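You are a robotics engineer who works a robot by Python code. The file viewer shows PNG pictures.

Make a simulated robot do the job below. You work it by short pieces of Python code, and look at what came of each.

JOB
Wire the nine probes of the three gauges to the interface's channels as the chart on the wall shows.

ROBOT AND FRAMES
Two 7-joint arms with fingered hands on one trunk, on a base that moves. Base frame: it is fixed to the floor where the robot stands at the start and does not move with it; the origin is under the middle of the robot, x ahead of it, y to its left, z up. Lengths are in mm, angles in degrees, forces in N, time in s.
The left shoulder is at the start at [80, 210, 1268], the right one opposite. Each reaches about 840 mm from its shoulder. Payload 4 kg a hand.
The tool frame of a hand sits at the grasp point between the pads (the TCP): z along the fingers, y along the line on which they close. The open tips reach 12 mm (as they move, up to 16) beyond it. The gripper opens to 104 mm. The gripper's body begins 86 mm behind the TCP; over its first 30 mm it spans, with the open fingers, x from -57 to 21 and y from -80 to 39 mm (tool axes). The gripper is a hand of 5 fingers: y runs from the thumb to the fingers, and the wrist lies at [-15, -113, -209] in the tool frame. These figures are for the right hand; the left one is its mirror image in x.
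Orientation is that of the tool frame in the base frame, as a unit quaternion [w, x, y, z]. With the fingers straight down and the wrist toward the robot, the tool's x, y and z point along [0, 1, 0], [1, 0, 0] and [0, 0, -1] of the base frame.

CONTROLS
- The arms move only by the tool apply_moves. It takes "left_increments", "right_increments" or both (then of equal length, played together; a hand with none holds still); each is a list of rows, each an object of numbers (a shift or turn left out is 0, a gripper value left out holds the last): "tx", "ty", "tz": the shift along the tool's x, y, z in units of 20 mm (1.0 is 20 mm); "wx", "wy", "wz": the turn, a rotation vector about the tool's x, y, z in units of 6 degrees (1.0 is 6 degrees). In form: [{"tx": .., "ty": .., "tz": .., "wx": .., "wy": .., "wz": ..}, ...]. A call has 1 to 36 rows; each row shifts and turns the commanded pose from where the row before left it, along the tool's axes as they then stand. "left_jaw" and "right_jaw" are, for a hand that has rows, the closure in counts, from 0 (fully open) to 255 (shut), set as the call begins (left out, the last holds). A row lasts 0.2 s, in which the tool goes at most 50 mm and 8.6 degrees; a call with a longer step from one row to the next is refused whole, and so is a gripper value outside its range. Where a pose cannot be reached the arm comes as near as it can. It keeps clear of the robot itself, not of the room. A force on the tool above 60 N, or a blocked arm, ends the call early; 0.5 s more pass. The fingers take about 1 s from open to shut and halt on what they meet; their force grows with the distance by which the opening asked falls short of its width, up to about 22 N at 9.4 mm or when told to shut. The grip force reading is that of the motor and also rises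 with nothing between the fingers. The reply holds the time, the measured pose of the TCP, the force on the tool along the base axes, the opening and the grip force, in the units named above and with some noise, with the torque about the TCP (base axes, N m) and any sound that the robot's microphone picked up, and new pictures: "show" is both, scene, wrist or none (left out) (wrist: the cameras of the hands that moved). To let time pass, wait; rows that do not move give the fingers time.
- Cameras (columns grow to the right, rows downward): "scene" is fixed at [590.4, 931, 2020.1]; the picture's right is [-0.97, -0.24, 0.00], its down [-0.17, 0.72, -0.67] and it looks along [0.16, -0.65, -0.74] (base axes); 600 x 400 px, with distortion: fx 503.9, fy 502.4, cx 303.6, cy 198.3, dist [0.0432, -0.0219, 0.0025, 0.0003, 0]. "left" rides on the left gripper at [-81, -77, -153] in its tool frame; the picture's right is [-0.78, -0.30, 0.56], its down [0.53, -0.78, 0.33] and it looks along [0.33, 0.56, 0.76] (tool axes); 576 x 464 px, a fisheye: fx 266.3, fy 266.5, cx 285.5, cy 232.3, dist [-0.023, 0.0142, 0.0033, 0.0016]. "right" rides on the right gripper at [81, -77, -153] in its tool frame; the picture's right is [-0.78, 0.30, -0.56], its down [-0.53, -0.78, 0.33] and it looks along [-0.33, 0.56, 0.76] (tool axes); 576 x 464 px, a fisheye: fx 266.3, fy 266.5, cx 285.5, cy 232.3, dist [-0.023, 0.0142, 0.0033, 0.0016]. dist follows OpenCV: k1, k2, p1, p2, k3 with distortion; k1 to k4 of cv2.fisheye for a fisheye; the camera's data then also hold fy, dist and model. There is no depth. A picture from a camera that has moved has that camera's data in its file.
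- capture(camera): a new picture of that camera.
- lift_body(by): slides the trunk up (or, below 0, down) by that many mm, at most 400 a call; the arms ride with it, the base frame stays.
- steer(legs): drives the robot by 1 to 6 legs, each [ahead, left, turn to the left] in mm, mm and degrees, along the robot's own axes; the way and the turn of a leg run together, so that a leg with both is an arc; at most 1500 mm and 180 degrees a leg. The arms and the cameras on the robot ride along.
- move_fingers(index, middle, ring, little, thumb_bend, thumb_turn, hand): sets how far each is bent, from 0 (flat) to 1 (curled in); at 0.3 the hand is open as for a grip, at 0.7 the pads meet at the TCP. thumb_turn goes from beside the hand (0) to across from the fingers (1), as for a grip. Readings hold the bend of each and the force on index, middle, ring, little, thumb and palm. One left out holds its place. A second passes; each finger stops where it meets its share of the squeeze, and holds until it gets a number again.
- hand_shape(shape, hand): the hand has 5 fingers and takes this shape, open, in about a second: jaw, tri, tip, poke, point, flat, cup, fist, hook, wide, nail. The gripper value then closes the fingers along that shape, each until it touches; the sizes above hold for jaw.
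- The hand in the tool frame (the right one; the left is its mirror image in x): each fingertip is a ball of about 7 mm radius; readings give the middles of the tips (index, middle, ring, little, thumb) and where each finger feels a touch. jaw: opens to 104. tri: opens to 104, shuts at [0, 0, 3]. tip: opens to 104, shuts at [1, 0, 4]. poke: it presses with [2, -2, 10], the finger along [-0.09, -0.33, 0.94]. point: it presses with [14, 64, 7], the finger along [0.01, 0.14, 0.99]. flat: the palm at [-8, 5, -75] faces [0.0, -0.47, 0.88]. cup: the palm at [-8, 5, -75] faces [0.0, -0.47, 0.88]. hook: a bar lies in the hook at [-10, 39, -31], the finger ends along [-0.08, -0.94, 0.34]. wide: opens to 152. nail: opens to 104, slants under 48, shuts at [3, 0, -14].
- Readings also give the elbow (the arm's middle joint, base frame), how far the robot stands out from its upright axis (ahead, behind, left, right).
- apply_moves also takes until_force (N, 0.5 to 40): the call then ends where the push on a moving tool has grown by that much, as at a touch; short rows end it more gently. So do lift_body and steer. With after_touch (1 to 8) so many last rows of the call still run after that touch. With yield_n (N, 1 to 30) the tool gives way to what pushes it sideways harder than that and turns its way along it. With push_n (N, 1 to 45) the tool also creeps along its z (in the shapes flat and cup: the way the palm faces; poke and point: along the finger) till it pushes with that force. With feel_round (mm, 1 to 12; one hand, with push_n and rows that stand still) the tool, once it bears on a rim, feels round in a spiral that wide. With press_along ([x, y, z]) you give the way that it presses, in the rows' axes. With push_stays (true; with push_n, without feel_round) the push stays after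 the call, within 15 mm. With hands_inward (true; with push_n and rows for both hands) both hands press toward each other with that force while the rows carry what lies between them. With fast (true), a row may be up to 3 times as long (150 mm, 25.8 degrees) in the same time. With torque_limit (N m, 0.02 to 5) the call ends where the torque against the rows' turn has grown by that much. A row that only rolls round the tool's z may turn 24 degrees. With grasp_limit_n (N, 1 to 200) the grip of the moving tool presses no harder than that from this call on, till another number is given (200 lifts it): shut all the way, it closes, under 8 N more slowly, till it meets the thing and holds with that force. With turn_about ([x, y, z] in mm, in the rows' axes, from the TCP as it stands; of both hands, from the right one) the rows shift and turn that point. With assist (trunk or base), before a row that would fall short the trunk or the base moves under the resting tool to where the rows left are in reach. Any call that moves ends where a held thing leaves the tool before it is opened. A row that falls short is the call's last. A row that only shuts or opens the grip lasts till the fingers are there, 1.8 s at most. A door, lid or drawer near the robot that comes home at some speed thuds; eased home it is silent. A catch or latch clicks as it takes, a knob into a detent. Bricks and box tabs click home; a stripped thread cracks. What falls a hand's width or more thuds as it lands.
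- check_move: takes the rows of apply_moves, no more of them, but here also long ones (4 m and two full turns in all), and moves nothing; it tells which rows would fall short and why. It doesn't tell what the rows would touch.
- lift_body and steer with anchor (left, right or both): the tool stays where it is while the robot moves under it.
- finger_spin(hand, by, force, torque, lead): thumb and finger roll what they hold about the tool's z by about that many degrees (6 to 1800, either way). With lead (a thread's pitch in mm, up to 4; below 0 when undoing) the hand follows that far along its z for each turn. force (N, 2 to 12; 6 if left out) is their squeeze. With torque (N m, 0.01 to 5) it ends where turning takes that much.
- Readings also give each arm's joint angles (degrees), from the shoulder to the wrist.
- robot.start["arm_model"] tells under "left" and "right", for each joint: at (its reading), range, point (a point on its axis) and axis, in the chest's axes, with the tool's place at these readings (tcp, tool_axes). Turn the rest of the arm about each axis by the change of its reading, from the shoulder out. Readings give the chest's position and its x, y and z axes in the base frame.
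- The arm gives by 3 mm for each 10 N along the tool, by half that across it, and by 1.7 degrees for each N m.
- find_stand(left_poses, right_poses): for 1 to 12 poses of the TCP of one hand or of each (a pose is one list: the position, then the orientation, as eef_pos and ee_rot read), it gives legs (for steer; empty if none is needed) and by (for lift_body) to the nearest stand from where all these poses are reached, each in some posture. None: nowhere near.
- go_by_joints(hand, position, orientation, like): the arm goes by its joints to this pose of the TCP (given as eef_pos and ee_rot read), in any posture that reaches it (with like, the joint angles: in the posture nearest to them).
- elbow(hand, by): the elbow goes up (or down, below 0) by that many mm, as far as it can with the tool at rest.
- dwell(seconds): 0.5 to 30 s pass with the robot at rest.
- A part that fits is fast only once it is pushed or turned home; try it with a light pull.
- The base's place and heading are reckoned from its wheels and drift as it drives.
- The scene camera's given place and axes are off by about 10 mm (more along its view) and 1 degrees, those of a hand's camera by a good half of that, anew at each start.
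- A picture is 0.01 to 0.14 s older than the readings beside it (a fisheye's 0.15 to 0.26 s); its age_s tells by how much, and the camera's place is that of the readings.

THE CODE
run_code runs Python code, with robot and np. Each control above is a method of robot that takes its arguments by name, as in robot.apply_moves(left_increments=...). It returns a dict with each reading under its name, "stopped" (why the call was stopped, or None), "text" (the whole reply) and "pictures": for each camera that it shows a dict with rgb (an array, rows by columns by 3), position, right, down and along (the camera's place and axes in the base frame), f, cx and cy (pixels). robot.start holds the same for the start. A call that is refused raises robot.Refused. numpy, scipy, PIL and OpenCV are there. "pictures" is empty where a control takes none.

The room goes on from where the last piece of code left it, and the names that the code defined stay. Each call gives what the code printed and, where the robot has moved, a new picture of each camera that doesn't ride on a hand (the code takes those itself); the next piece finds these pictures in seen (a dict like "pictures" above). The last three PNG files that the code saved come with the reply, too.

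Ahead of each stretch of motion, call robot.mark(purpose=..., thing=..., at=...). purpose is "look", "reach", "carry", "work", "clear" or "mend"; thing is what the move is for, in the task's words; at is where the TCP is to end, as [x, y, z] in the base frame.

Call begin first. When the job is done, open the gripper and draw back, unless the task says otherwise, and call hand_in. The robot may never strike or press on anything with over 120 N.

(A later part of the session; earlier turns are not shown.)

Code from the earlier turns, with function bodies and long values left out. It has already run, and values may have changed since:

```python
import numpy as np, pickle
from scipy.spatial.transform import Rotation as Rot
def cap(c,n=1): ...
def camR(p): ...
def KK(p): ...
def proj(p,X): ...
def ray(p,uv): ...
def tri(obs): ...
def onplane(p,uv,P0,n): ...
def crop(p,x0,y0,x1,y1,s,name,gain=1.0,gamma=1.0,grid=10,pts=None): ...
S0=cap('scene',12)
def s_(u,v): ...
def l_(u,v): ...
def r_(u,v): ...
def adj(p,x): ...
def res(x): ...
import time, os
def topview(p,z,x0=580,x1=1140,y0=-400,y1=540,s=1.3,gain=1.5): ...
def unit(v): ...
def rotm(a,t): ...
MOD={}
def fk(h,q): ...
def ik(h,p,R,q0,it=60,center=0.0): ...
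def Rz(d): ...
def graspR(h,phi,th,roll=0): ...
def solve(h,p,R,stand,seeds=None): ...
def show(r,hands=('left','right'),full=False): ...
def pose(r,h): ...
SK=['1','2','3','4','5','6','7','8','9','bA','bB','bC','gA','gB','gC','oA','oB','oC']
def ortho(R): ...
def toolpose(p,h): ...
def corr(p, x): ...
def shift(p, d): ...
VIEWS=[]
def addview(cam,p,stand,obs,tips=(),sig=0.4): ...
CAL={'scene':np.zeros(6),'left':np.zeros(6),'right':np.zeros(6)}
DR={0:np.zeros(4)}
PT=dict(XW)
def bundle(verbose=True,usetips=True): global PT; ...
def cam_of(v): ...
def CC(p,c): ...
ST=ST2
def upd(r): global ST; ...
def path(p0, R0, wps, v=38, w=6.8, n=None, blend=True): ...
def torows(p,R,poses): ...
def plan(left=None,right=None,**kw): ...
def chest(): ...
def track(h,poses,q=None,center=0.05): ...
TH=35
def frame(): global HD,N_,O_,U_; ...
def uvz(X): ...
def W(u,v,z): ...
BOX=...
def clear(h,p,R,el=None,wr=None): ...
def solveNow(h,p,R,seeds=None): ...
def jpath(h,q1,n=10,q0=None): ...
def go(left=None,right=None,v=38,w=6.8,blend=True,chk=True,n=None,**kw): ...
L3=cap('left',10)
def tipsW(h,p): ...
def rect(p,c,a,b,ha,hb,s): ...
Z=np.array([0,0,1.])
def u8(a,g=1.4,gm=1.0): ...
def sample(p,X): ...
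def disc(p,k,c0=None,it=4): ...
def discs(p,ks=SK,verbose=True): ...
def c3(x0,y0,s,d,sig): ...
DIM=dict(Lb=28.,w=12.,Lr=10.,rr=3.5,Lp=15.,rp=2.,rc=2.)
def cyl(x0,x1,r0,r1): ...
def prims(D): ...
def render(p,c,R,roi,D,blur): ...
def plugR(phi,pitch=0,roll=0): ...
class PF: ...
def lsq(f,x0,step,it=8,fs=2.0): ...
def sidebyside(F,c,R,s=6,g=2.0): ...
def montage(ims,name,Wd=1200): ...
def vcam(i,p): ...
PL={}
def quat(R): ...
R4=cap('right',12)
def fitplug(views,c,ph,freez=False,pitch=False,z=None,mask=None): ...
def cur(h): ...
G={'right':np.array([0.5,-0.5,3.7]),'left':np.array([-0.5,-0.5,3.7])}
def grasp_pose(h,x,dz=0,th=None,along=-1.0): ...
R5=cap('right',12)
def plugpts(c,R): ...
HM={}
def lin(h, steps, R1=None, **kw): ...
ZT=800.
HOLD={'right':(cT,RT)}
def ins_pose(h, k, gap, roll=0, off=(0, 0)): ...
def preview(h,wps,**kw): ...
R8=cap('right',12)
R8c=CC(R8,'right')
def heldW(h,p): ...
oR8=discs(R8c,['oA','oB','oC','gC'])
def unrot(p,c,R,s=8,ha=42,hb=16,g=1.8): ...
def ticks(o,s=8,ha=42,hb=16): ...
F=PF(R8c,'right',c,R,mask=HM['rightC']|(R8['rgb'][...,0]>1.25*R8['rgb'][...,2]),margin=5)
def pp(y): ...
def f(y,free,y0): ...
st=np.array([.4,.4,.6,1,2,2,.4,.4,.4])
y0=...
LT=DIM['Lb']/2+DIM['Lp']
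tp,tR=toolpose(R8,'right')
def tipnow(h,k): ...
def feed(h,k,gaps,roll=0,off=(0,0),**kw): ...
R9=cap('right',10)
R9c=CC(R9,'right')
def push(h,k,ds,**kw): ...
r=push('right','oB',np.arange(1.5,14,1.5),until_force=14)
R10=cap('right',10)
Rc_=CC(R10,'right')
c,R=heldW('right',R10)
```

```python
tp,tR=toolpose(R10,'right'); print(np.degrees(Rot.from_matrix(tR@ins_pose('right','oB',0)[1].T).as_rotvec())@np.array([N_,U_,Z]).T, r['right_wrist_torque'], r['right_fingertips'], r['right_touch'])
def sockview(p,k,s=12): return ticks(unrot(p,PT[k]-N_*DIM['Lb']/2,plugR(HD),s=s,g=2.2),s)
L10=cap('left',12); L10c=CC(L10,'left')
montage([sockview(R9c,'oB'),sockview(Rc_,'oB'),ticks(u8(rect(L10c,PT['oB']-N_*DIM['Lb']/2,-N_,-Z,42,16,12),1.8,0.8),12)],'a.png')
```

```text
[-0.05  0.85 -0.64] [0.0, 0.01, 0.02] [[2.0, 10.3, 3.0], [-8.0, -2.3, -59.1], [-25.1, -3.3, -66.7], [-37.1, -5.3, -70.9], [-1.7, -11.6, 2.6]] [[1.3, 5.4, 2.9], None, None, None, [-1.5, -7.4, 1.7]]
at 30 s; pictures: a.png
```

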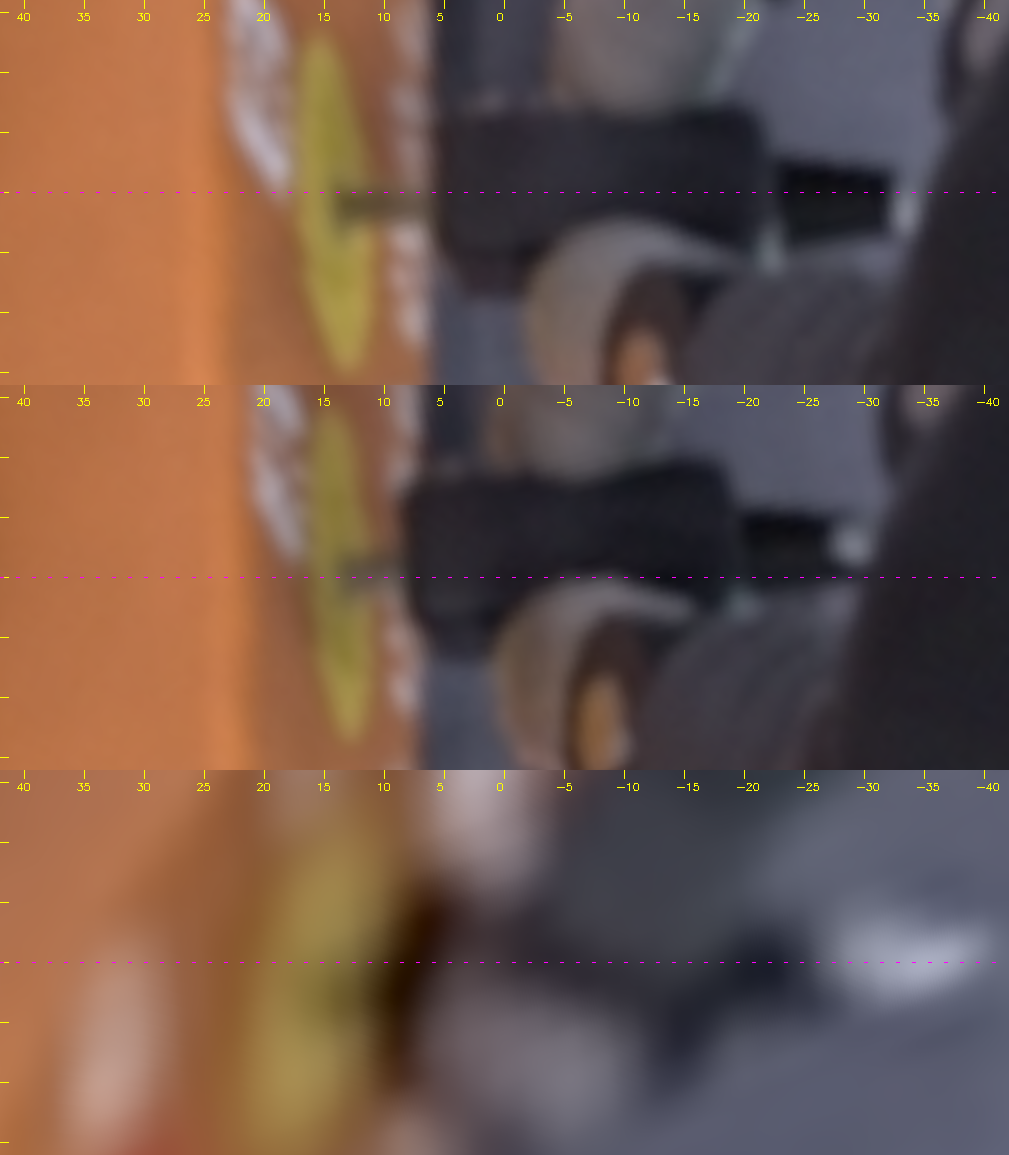

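```python
def rel(h,ds,**kw):
    # ds: list of (n,u,z) steps, relative to the commanded pose
    p,R=cur(h); B=np.array([N_,U_,Z]).T
    rows=[dict(zip(('tx','ty','tz'),map(float,R.T@(B@np.array(d,float))/20))) for d in ds]
    r=upd(robot.apply_moves(**{h+'_increments':rows},**kw)); show(r,[h]); t=r['text']
    print('   F n,u,z',np.array(r[h+'_force'])@B,'tcp',uvz(cur(h)[0])[0],t[t.find('chest axes'):].split('\n')[1:]); return r
r=rel('right',[(0.5,1,0),(1.5,0.8,0)]+[(1.5,0,0)]*8,until_force=10); print(tipnow('right','oB')); print(r['text'][:200])
R11=cap('right',10); Rc_=CC(R11,'right'); montage([sockview(Rc_,'oB')],'a.png')
```

```text
t 32.6 stopped None
right pos [956.0, -127.9, 848.9] F [-17.6, 2.4, 3.1] w 9.0 gf 21.5 ff [21.0, 0.1, 0.1, 0.1, 22.3, 0.0] q [-29.9, 18.6, 11.3, 74.7, -50.9, -81.8, 126.7] elb [558.0, -52.4, 979.5]
   F n,u,z [-17.76   0.2    3.1 ] tcp [-178.46   11.04  847.97] ['heard: snap']
[  1.66 -19.83  -0.9 ]
time: 32.6
left_eef_pos: [879.2, 340.9, 1000.0]
left_ee_rot: [0.104, 0.896, 0.324, -0.284]
left_force: [0.2, -0.7, 0.1]
left_wrist_torque: [0.03, -0.02, -0.01]
left_width: 27.4
left_grasp_force: 0.1
l
at 33 s; pictures: scene, a.png
```

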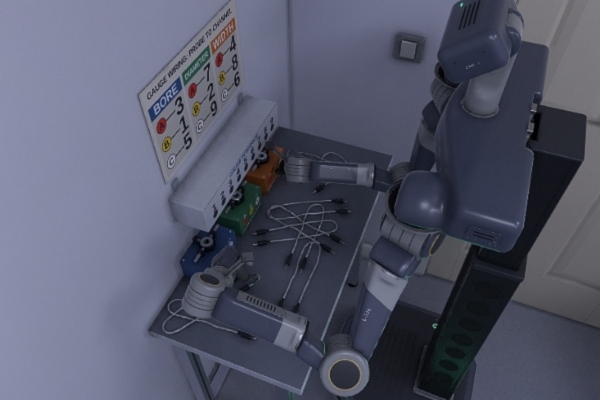

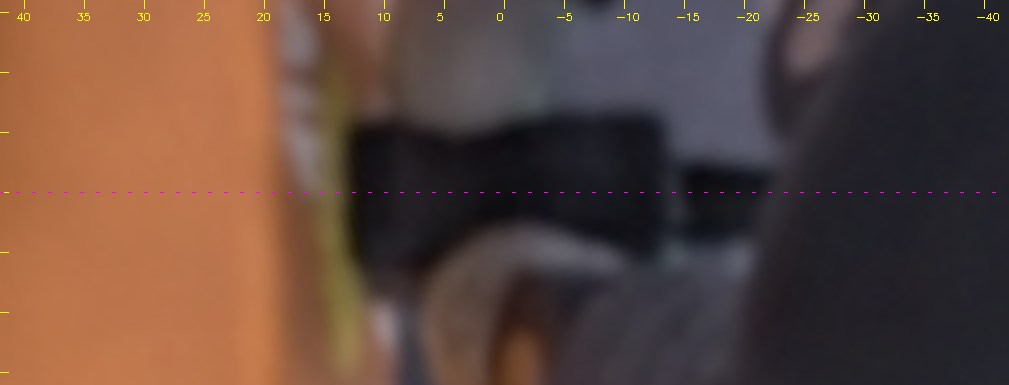

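```python
r=rel('right',[(-4,0,0),(-4,0,0),(-3,0,0),(-3,0,0),(-2,0,0),(-1.5,0,0),(0,0,0),(0,0,0)]); print(r.get('right_mean force'))
R12=cap('right',10); Rc_=CC(R12,'right'); montage([sockview(Rc_,'oB')],'a.png')
```

```text
t 34.3 stopped None
right pos [952.7, -128.3, 847.3] F [8.8, -3.5, -1.4] w 8.9 gf 21.8 ff [21.1, 0.0, 0.0, 0.0, 19.0, 0.0] q [-30.7, 16.4, 11.0, 77.4, -50.8, -81.7, 127.5] elb [546.9, -54.8, 973.2]
   F n,u,z [ 9.17 -2.38 -1.4 ] tcp [-178.28   14.57  848.92] []
[8.76, -3.39, -0.62]
at 34 s; pictures: scene, a.png
```

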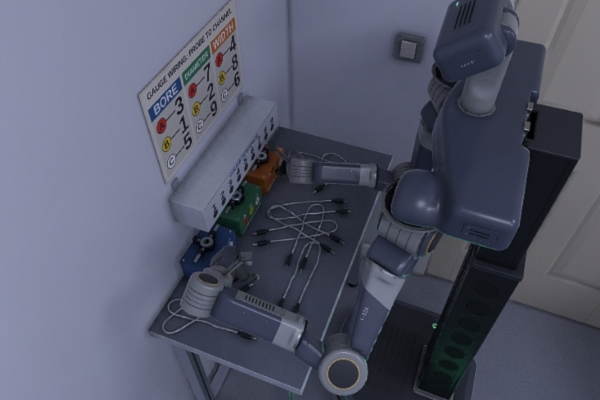

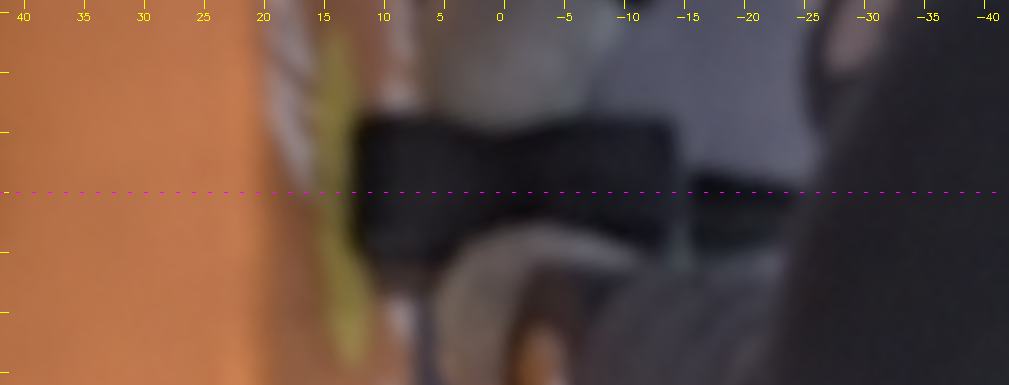

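```python
r=rel('right',[(4,0,0),(3.5,0,0)])
def release(h,wps,jaw=180,wait=3,**kw):
    Ps,inc=plan(**{h:wps},**kw); rows=[{}]*wait+inc[h+'_increments']
    t=robot.check_move(**{h+'_increments':rows})['text']
    if not t.startswith('every row is in reach'): print(t); raise RuntimeError
    r=upd(robot.apply_moves(**{h+'_increments':rows,h+'_jaw':jaw})); show(r,[h]); t=r['text']; print(t[t.find('chest axes'):].split('\n')[1:]); return r
tp,tR=cur('right'); tgt=W(-200,150,920)
robot.mark(purpose='clear',thing='plug in width gauge probe B',at=tgt.tolist())
r=release('right',[(tp-N_*8+Z*25,tR),(tgt,graspR('right',45,TH))])
R13=cap('right',10); Rc_=CC(R13,'right'); L13=cap('left',10)
crop(R13,0,64,576,464,2,'a.png',gain=1.6,gamma=0.8,grid=20); crop(L13,290,80,470,200,6,'b.png',gain=1.6,gamma=0.8)
```

```text
t 35.0 stopped None
right pos [954.7, -128.9, 849.9] F [0.1, -2.1, 0.0] w 8.8 gf 22.3 ff [21.3, 0.0, 0.0, 0.1, 19.1, 0.0] q [-30.3, 17.3, 11.1, 76.4, -50.9, -81.7, 127.2] elb [554.8, -52.1, 976.3]
   F n,u,z [ 0.36 -2.07  0.  ] tcp [-178.44   11.92  849.1 ] []
t 39.2 stopped None
right pos [814.3, -131.9, 919.3] F [-0.4, 0.7, -0.2] w 30.6 gf 0.1 ff [0.0, 0.0, 0.1, 0.1, 0.0, 0.0] q [-25.7, -25.3, 29.0, 123.8, 10.9, -51.5, 50.9] elb [352.3, -124.0, 1004.9]
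[]
at 39 s; pictures: scene, a.png, b.png
```

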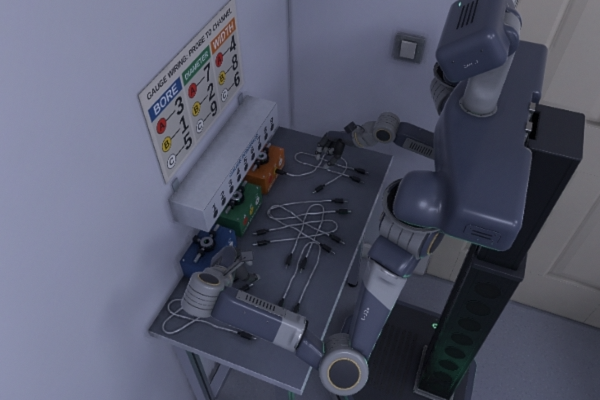

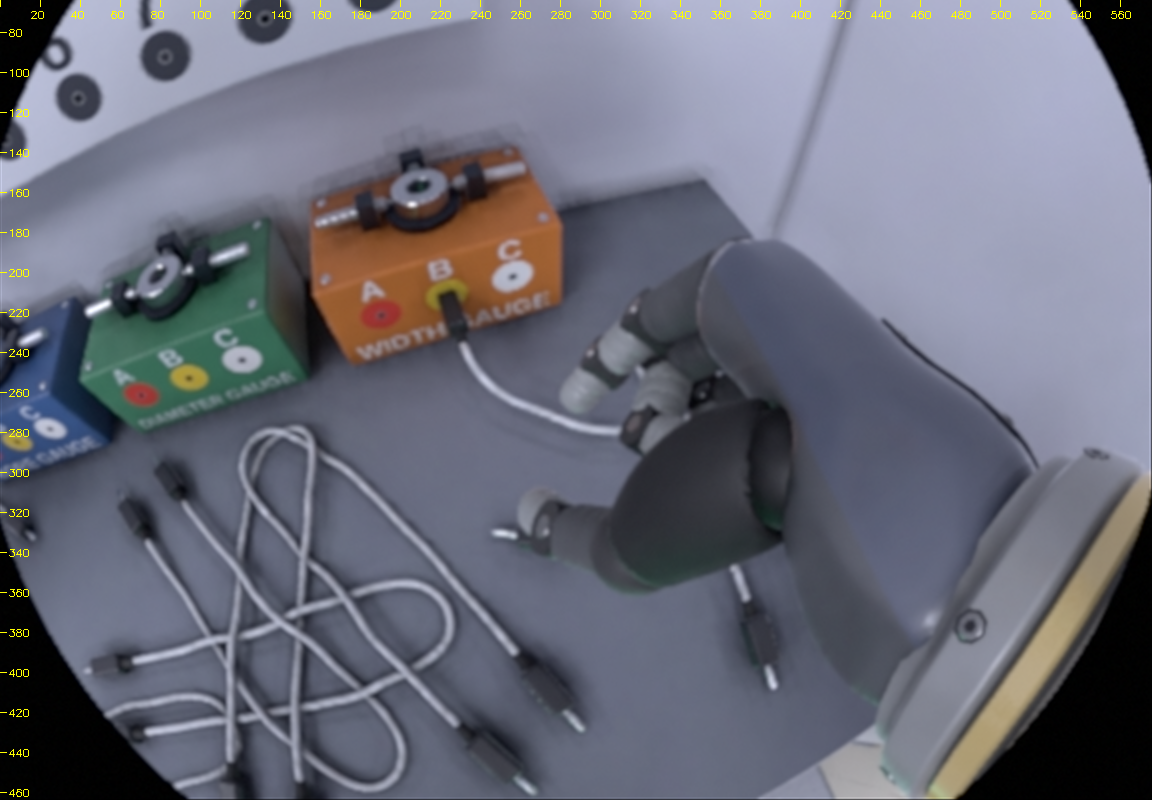

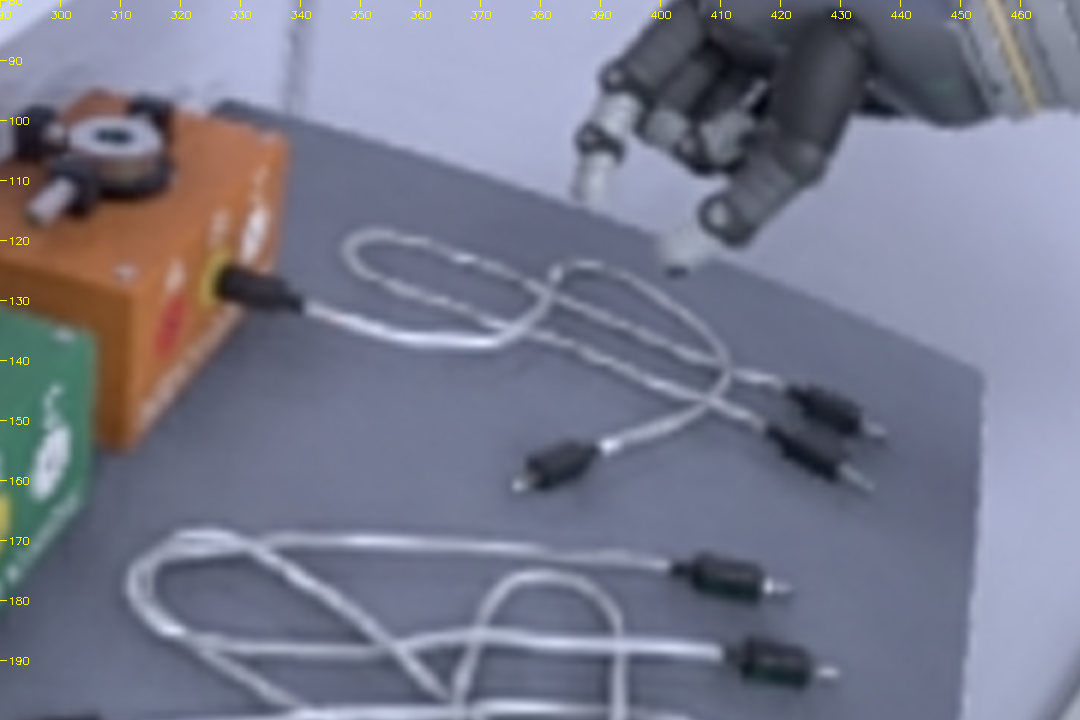

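```python
addview('right',R8,1,oR8); addview('right',R13,1,discs(Rc_,[k for k in SK if k not in('oB',)],verbose=False)); bundle(verbose=False); frame()
print(CAL['right'],[v['e'][3:] for v in VIEWS[-3:]]); print(uvz([PT[k] for k in SK]).round(1).tolist())
R13c=vcam(len(VIEWS)-1,R13)
xa,im=fitplug([(R13c,'right'),(CC(L13,'left'),'left')],[712,-190,806],171); print(xa,uvz(xa[:3])); PL['R2a']=xa
gp,gR=grasp_pose('right',xa)
def preview(h,wps,start=None,q=None,every=2,**kw):
    p0,R0=cur(h) if start is None else start; Ps=path(p0,R0,wps,**kw); T=track(h,Ps,q)
    for i,((p,R),(q,e,el,wr)) in enumerate(zip(Ps,T)):
        if i%every==0 or i==len(Ps)-1 or e>1: print(uvz(p)[0].round(),q.round(),round(e,1),el.round(),clear(h,p,R,el,wr))
    if start is None and len(Ps)<=36: print(robot.check_move(**{h+'_increments':torows(p0,R0,Ps)})['text'].split('\n')[0][:400])
    return T[-1][0]
wps=[(W(-240,230,900),graspR('right',120,TH)),(gp+Z*25,gR)]
q=preview('right',wps)
print(); ip,iR=ins_pose('right','oC',14)
q=preview('right',[(gp+Z*30,gR),(W(-265,200,870),graspR('right',110,TH)),(W(-235,110,865),graspR('right',40,TH)),(ip,iR)],start=(gp,gR),q=q)
montage([im],'a.png')
```

```text
[ 0.    0.01 -0.    1.05 -1.49  9.5 ] [array([-0.11,  0.29, -0.05]), array([ 0.32,  0.16, -0.19]), array([-0.2 , -0.93,  0.65])]
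[[176.3, -0.1, 1029.1], [132.1, -0.1, 1029.1], [88.1, -0.0, 1029.1], [43.9, 0.0, 1029.1], [-0.1, 0.0, 1029.1], [-44.2, 0.0, 1029.1], [-88.4, 0.1, 1029.1], [-132.4, 0.2, 1029.1], [-176.5, 0.1, 1029.1], [222.6, 0.0, 841.7], [180.4, -0.1, 841.7], [138.2, 0.0, 841.8], [42.2, 0.1, 841.7], [0.2, -0.0, 841.7], [-42.0, 0.0, 841.8], [-138.0, 0.0, 841.7], [-180.1, -0.2, 841.7], [-222.2, -0.2, 841.8]]
[ 711.8  -190.03  806.    164.66    0.  ] [[-270.88  246.12  806.  ]]
[-201.  155.  919.] [-26. -25.  31. 123.  16. -52.  45.] 0.0 [ 349. -121. 1004.] (122, 'table', 5)
[-207.  172.  918.] [-31. -28.  44. 121.  38. -54.  24.] 0.0 [ 342. -132. 1009.] (122, 'table', 5)
[-214.  189.  916.] [-36. -27.  56. 117.  56. -63.   4.] 0.0 [ 351. -141. 1006.] (120, 'table', 5)
[-221.  204.  913.] [-45. -25.  70. 111.  66. -75. -11.] 0.0 [ 372. -149.  998.] (110, 'rwall', 14)
[-228.  216.  909.] [-59. -27.  83. 105.  73. -83. -21.] 0.0 [ 387. -181. 1001.] (82, 'rwall', 14)
[-235.  225.  904.] [-72. -34.  89.  98.  83. -85. -29.] 0.0 [ 397. -229. 1020.] (63, 'rwall', 14)
[-242.  232.  897.] [-82. -41.  91.  90.  90. -88. -38.] 0.0 [ 418. -269. 1041.] (52, 'rwall', 14)
[-251.  237.  884.] [-92. -46.  91.  82.  94. -92. -48.] 0.0 [ 446. -296. 1057.] (48, 'rwall', 14)
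[-260.  241.  863.] [-101.  -49.   90.   73.   96.  -95.  -60.] 0.0 [ 480. -310. 1069.] (43, 'rwall', 17)
[-265.  242.  851.] [-102.  -41.  101.   69.   83. -106.  -63.] 24.4 [ 485. -278. 1037.] (46, 'rwall', 22)
[-269.  243.  841.] [-104.  -52.   84.   66.   98.  -96.  -67.] 37.9 [ 495. -323. 1084.] (32, 'rwall', 17)
[-271.  243.  835.] [-104.  -57.   72.   64.  109.  -92.  -68.] 64.6 [ 499. -339. 1107.] (17, 'rwall', 17)
every row is in reach

[-271.  243.  830.] [-105.  -51.   79.   63.  102.  -97.  -69.] 57.6 [ 498. -322. 1084.] (33, 'rwall', 17)
[-271.  242.  844.] [-105.  -35.  110.   72.   75. -113.  -70.] 20.0 [ 491. -253. 1018.] (48, 'table', 5)
[-271.  240.  851.] [-105.  -47.   95.   68.   92. -100.  -65.] 0.0 [ 496. -303. 1060.] (49, 'rwall', 14)
[-269.  232.  861.] [-97. -47.  93.  73.  95. -94. -57.] 0.0 [ 468. -302. 1061.] (34, 'rwall', 14)
[-268.  219.  867.] [-90. -45.  92.  78.  94. -87. -48.] 0.0 [ 442. -292. 1054.] (27, 'rwall', 14)
[-266.  206.  870.] [-83. -42.  90.  83.  91. -81. -39.] 0.0 [ 420. -273. 1043.] (30, 'rwall', 14)
[-263.  192.  870.] [-75. -37.  88.  89.  85. -74. -30.] 0.0 [ 400. -246. 1029.] (42, 'rwall', 14)
[-259.  177.  869.] [-66. -32.  83.  95.  76. -68. -20.] 0.0 [ 387. -210. 1013.] (65, 'rwall', 14)
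[-252.  160.  869.] [-54. -25.  74. 100.  64. -62.  -8.] 0.0 [ 383. -167.  998.] (73, 'table', 5)
[-245.  142.  868.] [-41. -21.  59. 105.  49. -54.   6.] 0.0 [ 381. -134.  991.] (72, 'table', 5)
[-239.  124.  866.] [-31. -19.  44. 108.  29. -47.  28.] 0.0 [ 380. -117.  989.] (70, 'table', 5)
[-234.  106.  865.] [-23. -16.  29. 109.   4. -45.  54.] 0.0 [ 389. -102.  984.] (69, 'table', 5)
[-231.   90.  862.] [-18. -12.  17. 106. -19. -51.  80.] 0.0 [409. -94. 978.] (66, 'table', 5)
[-227.   73.  857.] [-18.  -5.   9. 101. -35. -61. 100.] 0.0 [441. -90. 971.] (61, 'table', 5)
[-224.   56.  852.] [-20.   3.   6.  92. -44. -72. 116.] 0.0 [483. -84. 967.] (56, 'table', 5)
[-223.   45.  848.] [-22.   9.   6.  85. -48. -79. 124.] 0.0 [514. -76. 968.] (39, 'iface', 15)
at 39 s; pictures: scene, a.png
```

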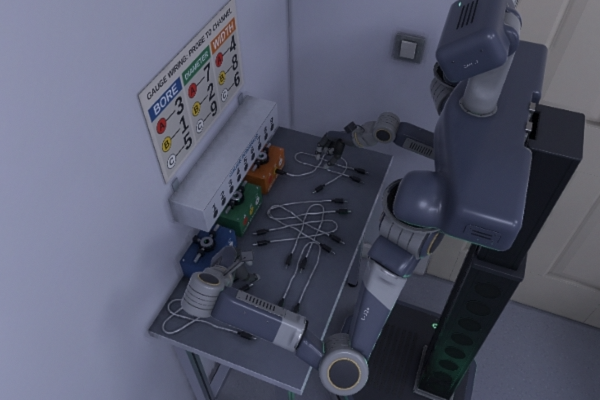

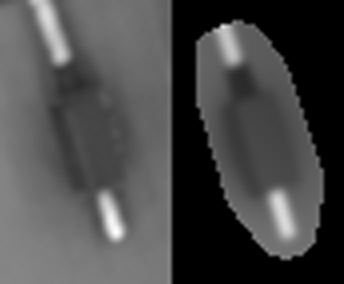

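```python
R4c=vcam(7,R4); R5c=vcam(8,R5); Lc=vcam(5,L3); Sc=CC(S0,'scene')
for p,uvs in [(R4c,[(76+1040/2.6,64+60/2.6),(76+910/2.6,64+345/2.6)]),(R5c,[(76+1150/2.6,64+90/2.6),(76+1010/2.6,64+345/2.6)]),(R13c,[(835/2,64+30/2),(780/2,64+220/2)]),(Lc,[(176+515/3,30/3),(176+493/3,280/3)]),(Sc,[(290,30),(291,120)])]:
    print(uvz(onplane(p,uvs,W(0,-96,0),N_)).round().tolist())
print('switch',tri([(Sc,(408,49)),(Lc,(176+925/3,100/3))]))
print(uvz(onplane(Sc,[(408,49),(394,32),(423,62)],W(-535,0,0),U_)).round(), onplane(Sc,[(408,49)],W(-535,0,0),U_))
print(uvz(onplane(Sc,[(365,257),(415,270)],[0,0,0],Z)).round())
xa,im=fitplug([(R13c,'right')],[712,-190,806],171); print(xa); montage([im,ticks(unrot(R13c,xa[:3],plugR(xa[3])))],'a.png')
```

```text
[[-540.0, -96.0, 1003.0], [-546.0, -96.0, 758.0]]
[[-539.0, -96.0, 922.0], [-547.0, -96.0, 716.0]]
[[-537.0, -96.0, 949.0], [-547.0, -96.0, 719.0]]
[[-550.0, -96.0, 1080.0], [-554.0, -96.0, 761.0]]
[[-558.0, -96.0, 1111.0], [-546.0, -96.0, 733.0]]
switch (array([ 614.98, -460.21, 1129.1 ]), [array([2.45, 2.07]), array([-2.49, -2.57])])
[[-535.  302. 1145.]
 [-535.  252. 1191.]
 [-535.  355. 1111.]] [[ 623.19 -445.14 1144.53]]
[[-537.  273.   -0.]
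 [-552.  512.    0.]]
[ 711.68 -190.    806.    164.6     0.  ]
at 39 s; pictures: a.png
```

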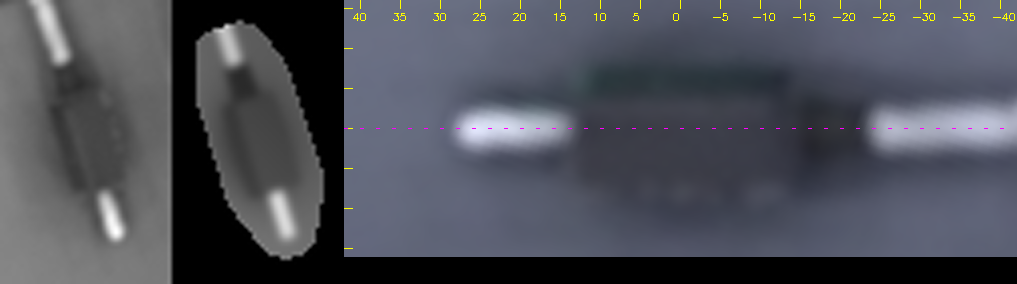

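```python
BOX['rwall']=([-900,-400,0],[-543,900,2500]); BOX['switch']=([-560,255,1090],[-528,350,1185]); BOX['door']=([-900,500,0],[-520,1500,2200])
PL['R2a']=xa; gp,gR=grasp_pose('right',xa,dz=2)
robot.mark(purpose='reach',thing='first plug of the lead for width probe C',at=gp.tolist())
r=go(right=[(W(-225,215,885),graspR('right',105,TH)),(W(-255,235,865),graspR('right',140,TH))])
C,Rc=chest(); P_=fk('right',np.array(r['right_joint angles']))[2]@Rc.T+C; print(uvz(P_[[3,5]]),clear('right',*cur('right'),P_[3],P_[5]))
preview('right',[(gp+Z*20,gR)],every=1)
```

```text
t 42.9 stopped None
right pos [725.9, -176.4, 865.8] F [-0.7, 0.4, -0.8] w 30.6 gf 0.0 ff [0.0, 0.0, 0.0, 0.0, 0.0, 0.1] q [-94.1, -47.8, 87.7, 77.4, 97.6, -89.8, -53.8] elb [456.4, -304.0, 1064.6]
   err right [ 1.13 -1.5  -0.27] [ 0.33  0.17 -0.21] rows 16
[[-418.32  485.22 1065.89]
 [-424.83  187.24 1026.45]] (45, 'door', 17)
[-258.  235.  862.] [-96. -48.  89.  75.  97. -91. -55.] 0.0 [ 465. -308. 1066.] (46, 'door', 17)
[-261.  236.  855.] [-100.  -49.   89.   72.   97.  -93.  -59.] 0.0 [ 479. -311. 1069.] (49, 'door', 17)
[-264.  238.  848.] [-103.  -49.   89.   69.   97.  -95.  -64.] 0.0 [ 492. -314. 1071.] (52, 'table', 5)
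[-267.  240.  842.] [-104.  -42.   98.   67.   86. -103.  -65.] 20.4 [ 492. -287. 1044.] (46, 'table', 5)
[-270.  242.  835.] [-105.  -49.   90.   65.   92.  -99.  -68.] 32.1 [ 499. -312. 1069.] (39, 'table', 5)
[-271.  243.  832.] [-105.  -55.   77.   64.  104.  -94.  -69.] 49.6 [ 502. -334. 1098.] (36, 'table', 5)
right hand would fall short: row 5 (row 5: joint 1 at its end (1 is at the shoulder); short by 4.0 mm and 3.0 degrees; another posture of the arm reaches the last pose; with assist the robot looks for a place from which the rows are in reach)
at 43 s; pictures: scene
```

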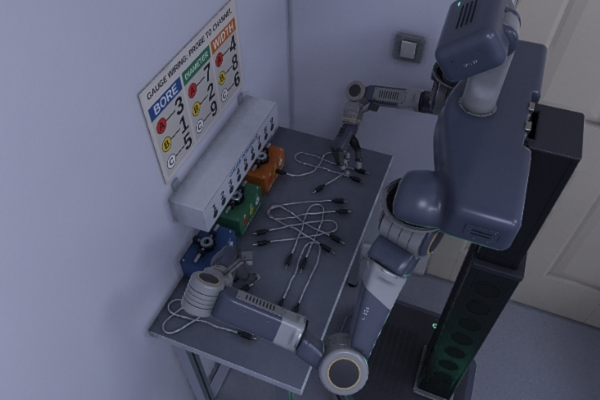

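```python
def swivel_scan(h,p,R,q0,dz=0,step=8,nmax=30,shift=(0,0,0)):
    C,Rc=chest(); C=C+[0,0,dz]+np.array(shift); m=MOD[h]; rng=m['rng'].copy(); m['rng']=np.array([[-400,400.]]*7); out=[]
    try:
        pc,Rr=Rc.T@(p-C),Rc.T@R; q1,e=ik(h,pc,Rr,q0)
        if e>1: return []
        for sg in (-1,1):
            q=q1.copy(); prev=None; L=[]
            for i in range(nmax):
                x,Rx,P_,A=fk(h,q); J=np.r_[np.cross(A,x-P_).T,200*A.T]; nv=np.linalg.svd(J)[2][-1]
                nv=nv*(np.sign(nv@prev) if prev is not None else sg*np.sign(nv[2])); prev=nv
                q,e=ik(h,pc,Rr,q+step*nv); L.append(q.copy())
            out=(L[::-1]+[q1]) if sg<0 else out+L
    finally: m['rng']=rng
    res=[]
    for q in out:
        P_=fk(h,q)[2]@Rc.T+C; res.append((np.minimum(q-rng[:,0],rng[:,1]-q).min(),q,P_[3],P_[5]))
    return res
gp,gR=grasp_pose('right',xa,dz=2)
for dz in (0,-60,-100):
    print(dz)
    for mar,q,el,wr in swivel_scan('right',gp,gR,ST['right_joint angles'],dz,nmax=8)[::2]: print(round(mar),q.round(),uvz(el)[0].round(),clear('right',gp+Z*60,gR,el,wr))
```

```text
0
-15 [-122.  -71.   51.   59.  138.  -76.  -87.] [-448.  343. 1181.] (22, 'switch', 17)
-11 [-118.  -66.   59.   59.  127.  -80.  -83.] [-449.  364. 1155.] (22, 'switch', 17)
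-9 [-116.  -61.   68.   59.  117.  -85.  -80.] [-444.  383. 1129.] (33, 'switch', 17)
-7 [-114.  -56.   77.   59.  107.  -91.  -77.] [-432.  399. 1101.] (48, 'switch', 18)
-5 [-112.  -50.   87.   59.   97.  -96.  -76.] [-416.  411. 1075.] (65, 'switch', 18)
-6 [-113.  -44.   97.   59.   87. -102.  -76.] [-395.  419. 1051.] (76, 'table', 5)
-7 [-114.  -39.  107.   59.   77. -107.  -77.] [-372.  422. 1031.] (76, 'table', 5)
-10 [-117.  -35.  118.   59.   68. -111.  -78.] [-348.  421. 1015.] (76, 'table', 5)
-15 [-122.  -31.  129.   59.   60. -115.  -80.] [-326.  418. 1004.] (76, 'table', 5)
-60
-12 [-118.  -78.   54.   70.  138.  -78.  -80.] [-465.  358. 1159.] (5, 'switch', 17)
-7 [-114.  -73.   62.   70.  128.  -83.  -76.] [-467.  379. 1128.] (10, 'switch', 17)
-4 [-111.  -67.   71.   70.  118.  -88.  -72.] [-462.  397. 1096.] (23, 'rwall', 17)
-3 [-110.  -61.   79.   70.  109.  -94.  -70.] [-450.  412. 1063.] (35, 'rwall', 17)
-2 [-109.  -54.   89.   70.  100. -101.  -68.] [-432.  422. 1031.] (53, 'rwall', 17)
-2 [-109.  -48.   98.   70.   90. -107.  -68.] [-409.  427. 1003.] (75, 'door', 17)
-4 [-111.  -42.  108.   70.   82. -113.  -68.] [-384.  428.  979.] (76, 'table', 5)
-8 [-115.  -37.  119.   70.   73. -118.  -69.] [-358.  425.  961.] (76, 'table', 5)
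-13 [-120.  -33.  130.   70.   65. -123.  -71.] [-334.  420.  947.] (76, 'table', 5)
-100
-17 [-116.  -83.   57.   75.  139.  -80.  -77.] [-473.  368. 1143.] (0, 'switch', 17)
-11 [-112.  -77.   65.   75.  130.  -85.  -72.] [-475.  387. 1109.] (7, 'switch', 17)
-5 [-110.  -71.   73.   75.  120.  -90.  -68.] [-470.  404. 1074.] (15, 'rwall', 17)
-1 [-108.  -64.   82.   75.  111.  -97.  -65.] [-459.  417. 1037.] (26, 'rwall', 17)
0 [-107.  -57.   91.   75.  102. -103.  -63.] [-441.  425. 1003.] (44, 'rwall', 17)
-1 [-108.  -50.  100.   75.   94. -110.  -62.] [-418.  428.  972.] (67, 'door', 17)
-4 [-111.  -44.  110.   75.   85. -117.  -62.] [-392.  427.  946.] (76, 'table', 5)
-7 [-114.  -39.  121.   75.   77. -122.  -63.] [-365.  422.  926.] (76, 'table', 5)
-13 [-120.  -34.  132.   75.   69. -127.  -65.] [-340.  415.  912.] (72, 'table', 18)
at 43 s; pictures: none, as the robot has not moved
```

```python
gpb,gRb=grasp_pose('right',np.array([702,-230.5,806,171.7]),dz=2)
print(uvz(chest()[0]))
for sh in [(40,0),(60,0),(60,25)]:
    s=sh[0]*N_+sh[1]*U_; print(sh)
    for p_,R_ in ((gp,gR),(gpb,gRb)):
        for mar,q,el,wr in swivel_scan('right',p_,R_,ST['right_joint angles'],0,nmax=4,shift=s)[::2]: print(round(mar),q.round(),uvz(el)[0].round(),clear('right',p_+Z*60,R_,el,wr))
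        print()
```

```text
[[  17.18  555.18 1267.3 ]]
(40, 0)
0 [-107.  -61.   65.   68.  113.  -84.  -78.] [-455.  382. 1128.] (22, 'switch', 17)
3 [-104.  -55.   73.   68.  103.  -90.  -76.] [-440.  400. 1098.] (42, 'switch', 18)
5 [-102.  -48.   81.   68.   94.  -96.  -75.] [-420.  413. 1069.] (64, 'switch', 18)
6 [-101.  -42.   90.   68.   84. -103.  -75.] [-395.  421. 1043.] (76, 'table', 5)
5 [-102.  -36.  100.   68.   75. -109.  -76.] [-367.  423. 1021.] (76, 'table', 5)

-2 [-109.  -63.   64.   62.  114.  -89.  -87.] [-457.  368. 1139.] (15, 'switch', 17)
0 [-107.  -57.   73.   62.  104.  -95.  -85.] [-446.  385. 1110.] (31, 'switch', 18)
2 [-105.  -51.   82.   62.   94. -101.  -84.] [-428.  398. 1082.] (49, 'switch', 18)
2 [-105.  -46.   91.   62.   84. -107.  -84.] [-407.  406. 1057.] (63, 'rwall', 14)
1 [-106.  -40.  101.   62.   74. -112.  -86.] [-383.  409. 1035.] (63, 'rwall', 14)

(60, 0)
4 [-103.  -61.   63.   72.  112.  -83.  -78.] [-458.  381. 1127.] (18, 'switch', 17)
8 [-99. -54.  71.  72. 102. -90. -76.] [-442.  400. 1097.] (41, 'switch', 18)
10 [-97. -47.  79.  72.  92. -97. -75.] [-419.  414. 1067.] (65, 'switch', 18)
11 [ -96.  -41.   87.   72.   83. -103.  -75.] [-392.  421. 1040.] (76, 'table', 5)
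5 [ -96.  -34.   96.   72.   74. -110.  -76.] [-363.  423. 1018.] (76, 'table', 5)

2 [-105.  -63.   62.   66.  112.  -88.  -87.] [-462.  367. 1139.] (10, 'switch', 17)
5 [-102.  -57.   71.   66.  102.  -94.  -85.] [-449.  386. 1109.] (29, 'switch', 18)
7 [-100.  -51.   79.   66.   92. -101.  -84.] [-430.  399. 1080.] (48, 'switch', 18)
8 [ -99.  -45.   88.   66.   83. -107.  -84.] [-406.  407. 1054.] (63, 'rwall', 14)
2 [-100.  -39.   98.   66.   73. -113.  -86.] [-381.  409. 1031.] (63, 'rwall', 14)

(60, 25)
4 [-102.  -62.   63.   68.  113.  -85.  -81.] [-436.  382. 1132.] (39, 'switch', 17)
8 [-99. -56.  71.  68. 103. -92. -79.] [-421.  400. 1102.] (57, 'switch', 18)
10 [-97. -49.  80.  68.  93. -98. -78.] [-400.  412. 1073.] (76, 'table', 5)
10 [ -96.  -43.   89.   68.   83. -105.  -79.] [-374.  419. 1047.] (76, 'table', 5)
4 [ -97.  -37.   98.   68.   74. -111.  -80.] [-347.  420. 1024.] (76, 'table', 5)

2 [-105.  -64.   62.   62.  113.  -90.  -91.] [-439.  367. 1143.] (33, 'switch', 17)
4 [-103.  -58.   71.   62.  103.  -96.  -89.] [-426.  384. 1114.] (46, 'switch', 18)
6 [-101.  -52.   80.   62.   93. -102.  -88.] [-409.  396. 1086.] (63, 'switch', 18)
7 [-100.  -47.   90.   62.   83. -108.  -88.] [-388.  403. 1060.] (63, 'rwall', 14)
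1 [-101.  -41.   99.   62.   73. -114.  -89.] [-364.  404. 1038.] (63, 'rwall', 14)
at 43 s; pictures: none, as the robot has not moved
```

```python
C,Rc=chest(); s=55*N_+15*U_; st=(C[0]+s[0],C[1]+s[1],-7.4,C[2])
for k,h,ph,ro in [('L1b','left',-135,0),('L2a','left',180,0),('M4a','left',157,0),('M4a','right',157,0),('M3b','right',25,0),('M1b','right',85,0),('M2b','right',86,0),('M5b','right',-174,0),('M5a','left',-160,0),('R1b','right',56,0),('bA','left',HD,0),('bC','left',HD,0),('bC','right',HD,0),('gA','right',HD,0),('gB','left',HD,0),('oC','right',HD,0),('1','left',HD,0),('4','left',HD,0),('5','right',HD,0),('9','right',HD,0)]:
    o=solve(h,PT[k],graspR(h,ph,TH,ro),st)
    print(k,h,[(round(a[0]),a[1].round().astype(int).tolist(),uvz(a[2])[0].round().astype(int).tolist()) for a in o[:1]])
```

```text
L1b left [(34, [68, 57, -113, 67, -56, 50, 130], [485, 343, 1113])]
L2a left [(24, [55, 57, -101, 46, -68, 91, 98], [458, 290, 1108])]
M4a left [(43, [23, 48, -101, 69, -76, 72, 125], [345, 223, 1069])]
M4a right [(20, [-41, 0, 29, 86, 49, -95, -50], [-185, 445, 967])]
M3b right [(37, [-57, 10, 1, 76, -49, -78, 134], [-152, 406, 968])]
M1b right [(63, [-41, 3, -37, 84, -35, -50, 102], [-188, 415, 967])]
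M2b right [(45, [-37, -20, -10, 102, -11, -33, 60], [-255, 520, 992])]
M5b right [(19, [-26, 67, 128, 69, 90, 96, 37], [-44, 178, 1163])]
M5a left [(57, [13, 12, -64, 80, 55, -58, -15], [271, 371, 973])]
R1b right [(35, [-1, -31, 17, 106, 44, -36, 1], [-175, 594, 1019])]
bA left [(35, [-46, 8, 24, 86, -51, -80, 126], [217, 411, 968])]
bC left [(29, [-59, 17, 30, 76, -57, -86, 133], [172, 393, 976])]
bC right [(18, [-66, 58, 65, 20, 75, 83, -19], [57, 339, 1104])]
gA right [(29, [-78, 44, 67, 54, 89, 76, -38], [24, 399, 1048])]
gB left [(26, [-68, 39, 38, 50, -72, -87, 146], [73, 367, 1024])]
oC right [(42, [-45, 5, 34, 89, -48, -73, 119], [-165, 425, 967])]
1 left [(28, [-73, 40, 57, 102, -76, -87, 95], [60, 386, 1030])]
4 left [(20, [-76, 49, 48, 81, -85, -95, 113], [26, 385, 1060])]
5 right [(22, [-77, 48, 51, 84, -85, -93, 111], [34, 390, 1059])]
9 right [(35, [-72, 41, 67, 107, -73, -78, 84], [8, 380, 1037])]
at 43 s; pictures: none, as the robot has not moved
```

```python
Lpre=cap('left',8)
r=upd(robot.steer(legs=[[55,15,0]],anchor='both')); show(r); print(r['robot x, y, heading'],r['chest position'])
L14=cap('left',10); R14=cap('right',10)
oL=discs(CC(L14,'left'),SK[:9]+['bC','gA','gB','gC']); print(); oLp=discs(CC(Lpre,'left'),SK[:9]+['bC','gA','gB','gC'])
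crop(R14,0,0,576,464,2,'a.png',gain=1.6,gamma=0.8,grid=20,pts=proj(CC(R14,'right'),np.r_[plugpts(xa[:3],plugR(xa[3])),[PT[k] for k in SK]]))
```

```text
t 45.0 stopped None
left pos [879.8, 340.3, 1000.3] F [1.1, -1.0, 0.2] w 27.4 gf 0.1 ff [0.0, 0.1, 0.0, 0.0, 0.1, 0.1] q [82.1, 41.7, -65.3, 97.0, 90.8, -101.2, -21.7] elb [632.8, 532.2, 1036.5]
right pos [724.5, -176.4, 863.4] F [0.0, -0.8, -0.3] w 30.6 gf 0.0 ff [0.0, 0.0, 0.0, 0.1, 0.1, 0.0] q [-80.2, -47.2, 81.4, 84.3, 95.6, -92.9, -56.6] elb [458.0, -281.1, 1068.1]
[492.5, 139.8, -7.3] [494.7, 141.9, 1267.8]
1 [ 2.13  0.   -1.26] R 10.9 res 0.06 n 48 True
2 [ 2.53  0.   -1.24] R 10.8 res 0.06 n 48 True
3 [ 3.07 -0.   -1.27] R 10.8 res 0.10 n 48 True
4 [ 3.44  0.   -1.27] R 10.8 res 0.11 n 48 True
5 [ 3.93 -0.   -1.29] R 10.8 res 0.07 n 48 True
6 [ 4.2   0.   -1.29] R 10.8 res 0.11 n 48 True
7 [ 4.91 -0.   -1.31] R 10.7 res 0.13 n 48 True
8 [ 5.45  0.   -1.3 ] R 10.8 res 0.21 n 48 True
9 [ 5.84 -0.   -1.62] R 11.0 res 0.26 n 48 True
bC [2.85 0.   0.52] R 12.5 res 0.35 n 48 True
gA [4.22 0.   0.65] R 12.2 res 0.22 n 48 True
gB [ 4.65 -0.    0.4 ] R 12.4 res 0.26 n 48 True
gC [4.99 0.   0.65] R 12.1 res 0.31 n 48 True

1 [-0.2  -0.    0.13] R 11.0 res 0.09 n 48 True
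2 [-0.1  -0.    0.27] R 10.9 res 0.09 n 48 True
3 [0.15 0.   0.34] R 10.9 res 0.11 n 48 True
4 [ 0.31 -0.    0.42] R 10.8 res 0.10 n 48 True
5 [0.42 0.   0.44] R 10.8 res 0.09 n 48 True
6 [ 0.6  -0.    0.47] R 10.8 res 0.14 n 48 True
7 [1.09 0.   0.62] R 10.7 res 0.12 n 48 True
8 [1.63 0.   0.69] R 10.9 res 0.22 n 48 True
9 [1.92 0.   0.49] R 11.0 res 0.29 n 48 True
bC [ 0.02 -0.    0.84] R 12.3 res 0.47 n 48 True
gA [ 1.   -0.    1.06] R 12.2 res 0.25 n 48 True
gB [1.2  0.   1.14] R 12.4 res 0.30 n 46 True
gC [ 1.44 -0.    1.16] R 12.3 res 0.28 n 47 True
at 45 s; pictures: scene, a.png
```

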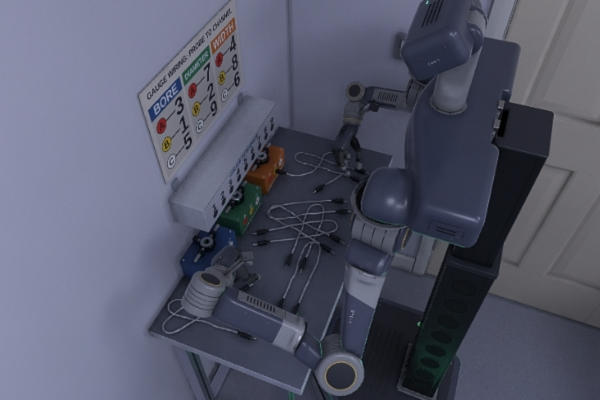

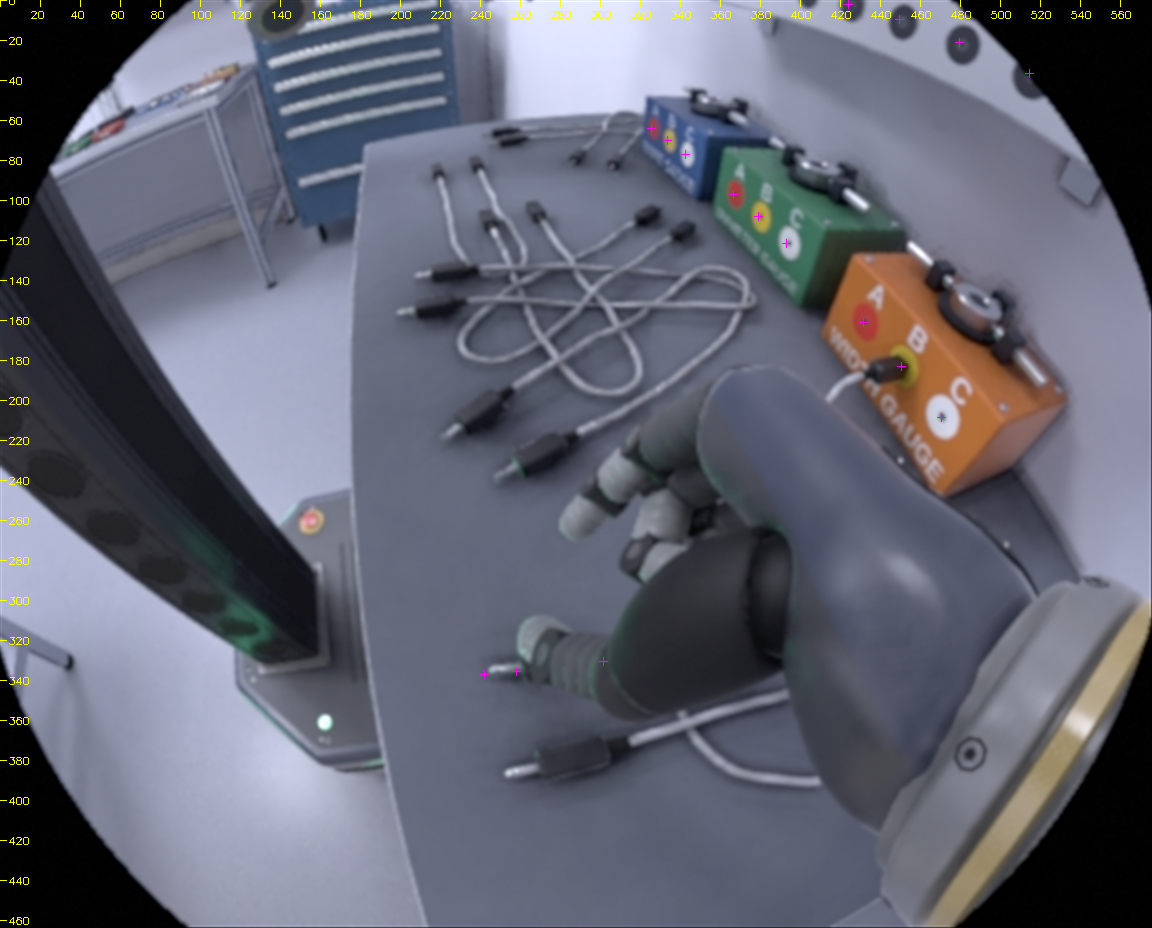

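```python
addview('left',Lpre,1,oLp); addview('left',L14,2,oL); oR=discs(CC(R14,'right'),['7','8','bA','bB','bC','gA','gB','gC','oA','oC'],verbose=False); print(list(oR)); addview('right',R14,2,oR)
CUR=2; DR[1]=np.zeros(4); old=dict(PT); t0=time.time(); bundle(verbose=False); frame(); print(time.time()-t0,DR,HD,CAL,[v['e'][3:] for v in VIEWS[-4:]])
print(PT['oC']-old['oC'],PT['bA']-old['bA']); print(uvz([PT[k] for k in SK]).round(1).tolist())
def mv(x,d):
    c=np.array([900,50,0.]); y=np.array(x,float); y[:3]=Rz(d[3])@(y[:3]-c)+c+d[:3]; y[3]+=d[3]; return y
for k in PL: PL[k]=mv(PL[k][:5],DR[1])
def grasp_pose(h,x,dz=0,th=None,along=-1.0):
    R=graspR(h,x[3],TH if th is None else th); c=np.array([x[0],x[1],ZT+8.7+dz])+along*plugR(x[3])[:,0]
    return c-R@G[h],R
xa=PL['R2a']; gp,gR=grasp_pose('right',xa); print(gp)
r=go(right=[(gp+Z*16,gR)],v=20,w=6)
R15=cap('right',10); Rc_=CC(R15,'right')
x,im=fitplug([(Rc_,'right')],xa[:3],xa[3],mask=HM['right']); print(x,xa)
montage([im,ticks(unrot(Rc_,x[:3],plugR(x[3])))],'a.png')
```

```text
['7', '8', 'bA', 'bB', 'bC', 'gA', 'gB', 'gC', 'oA', 'oC']
29.094780683517456 {0: array([ 5.21,  4.34, -0.19,  0.44]), 1: array([ 2.34,  0.37, -0.92,  0.08])} -6.99290613293293 {'scene': array([ -0.02,  -0.  ,  -0.  , -13.69,   8.28,   1.  ]), 'left': array([-0.  ,  0.  ,  0.  ,  6.1 , -7.99,  2.44]), 'right': array([ 0.  ,  0.01, -0.  ,  1.1 , -1.71,  9.81])} [array([-0.19, -0.98,  0.68]), array([-0.05,  0.27,  0.01]), array([-0.14, -0.55, -0.32]), array([-0.24, -0.02, -0.02])]
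[ 2.69  0.51 -1.19] [ 1.82  0.56 -1.22]
[[176.3, -0.1, 1027.8], [132.1, -0.1, 1027.8], [88.1, -0.1, 1027.8], [43.8, -0.1, 1027.9], [-0.2, -0.0, 1027.8], [-44.2, -0.0, 1027.9], [-88.4, -0.1, 1027.8], [-132.4, 0.0, 1027.9], [-176.5, -0.0, 1027.8], [222.6, 0.1, 840.5], [180.4, -0.0, 840.5], [138.1, 0.1, 840.6], [42.3, 0.1, 840.4], [0.2, 0.0, 840.5], [-41.9, 0.1, 840.5], [-138.0, 0.1, 840.5], [-180.0, -0.1, 840.5], [-222.1, -0.0, 840.6]]
[ 717.9  -190.35  811.44]
t 46.7 stopped None
right pos [716.6, -190.3, 828.7] F [-0.1, 0.6, -0.3] w 30.6 gf 0.0 ff [0.1, 0.0, 0.0, 0.0, 0.0, 0.1] q [-97.5, -49.4, 80.9, 71.6, 93.5, -99.0, -75.0] elb [527.7, -304.7, 1075.9]
   err right [ 0.17 -0.8   0.47] [-0.01  0.03  0.03] rows 6
[ 715.02 -189.45  806.    164.66    0.  ] [ 714.36 -189.89  805.08  164.68    0.  ]
at 47 s; pictures: scene, a.png
```

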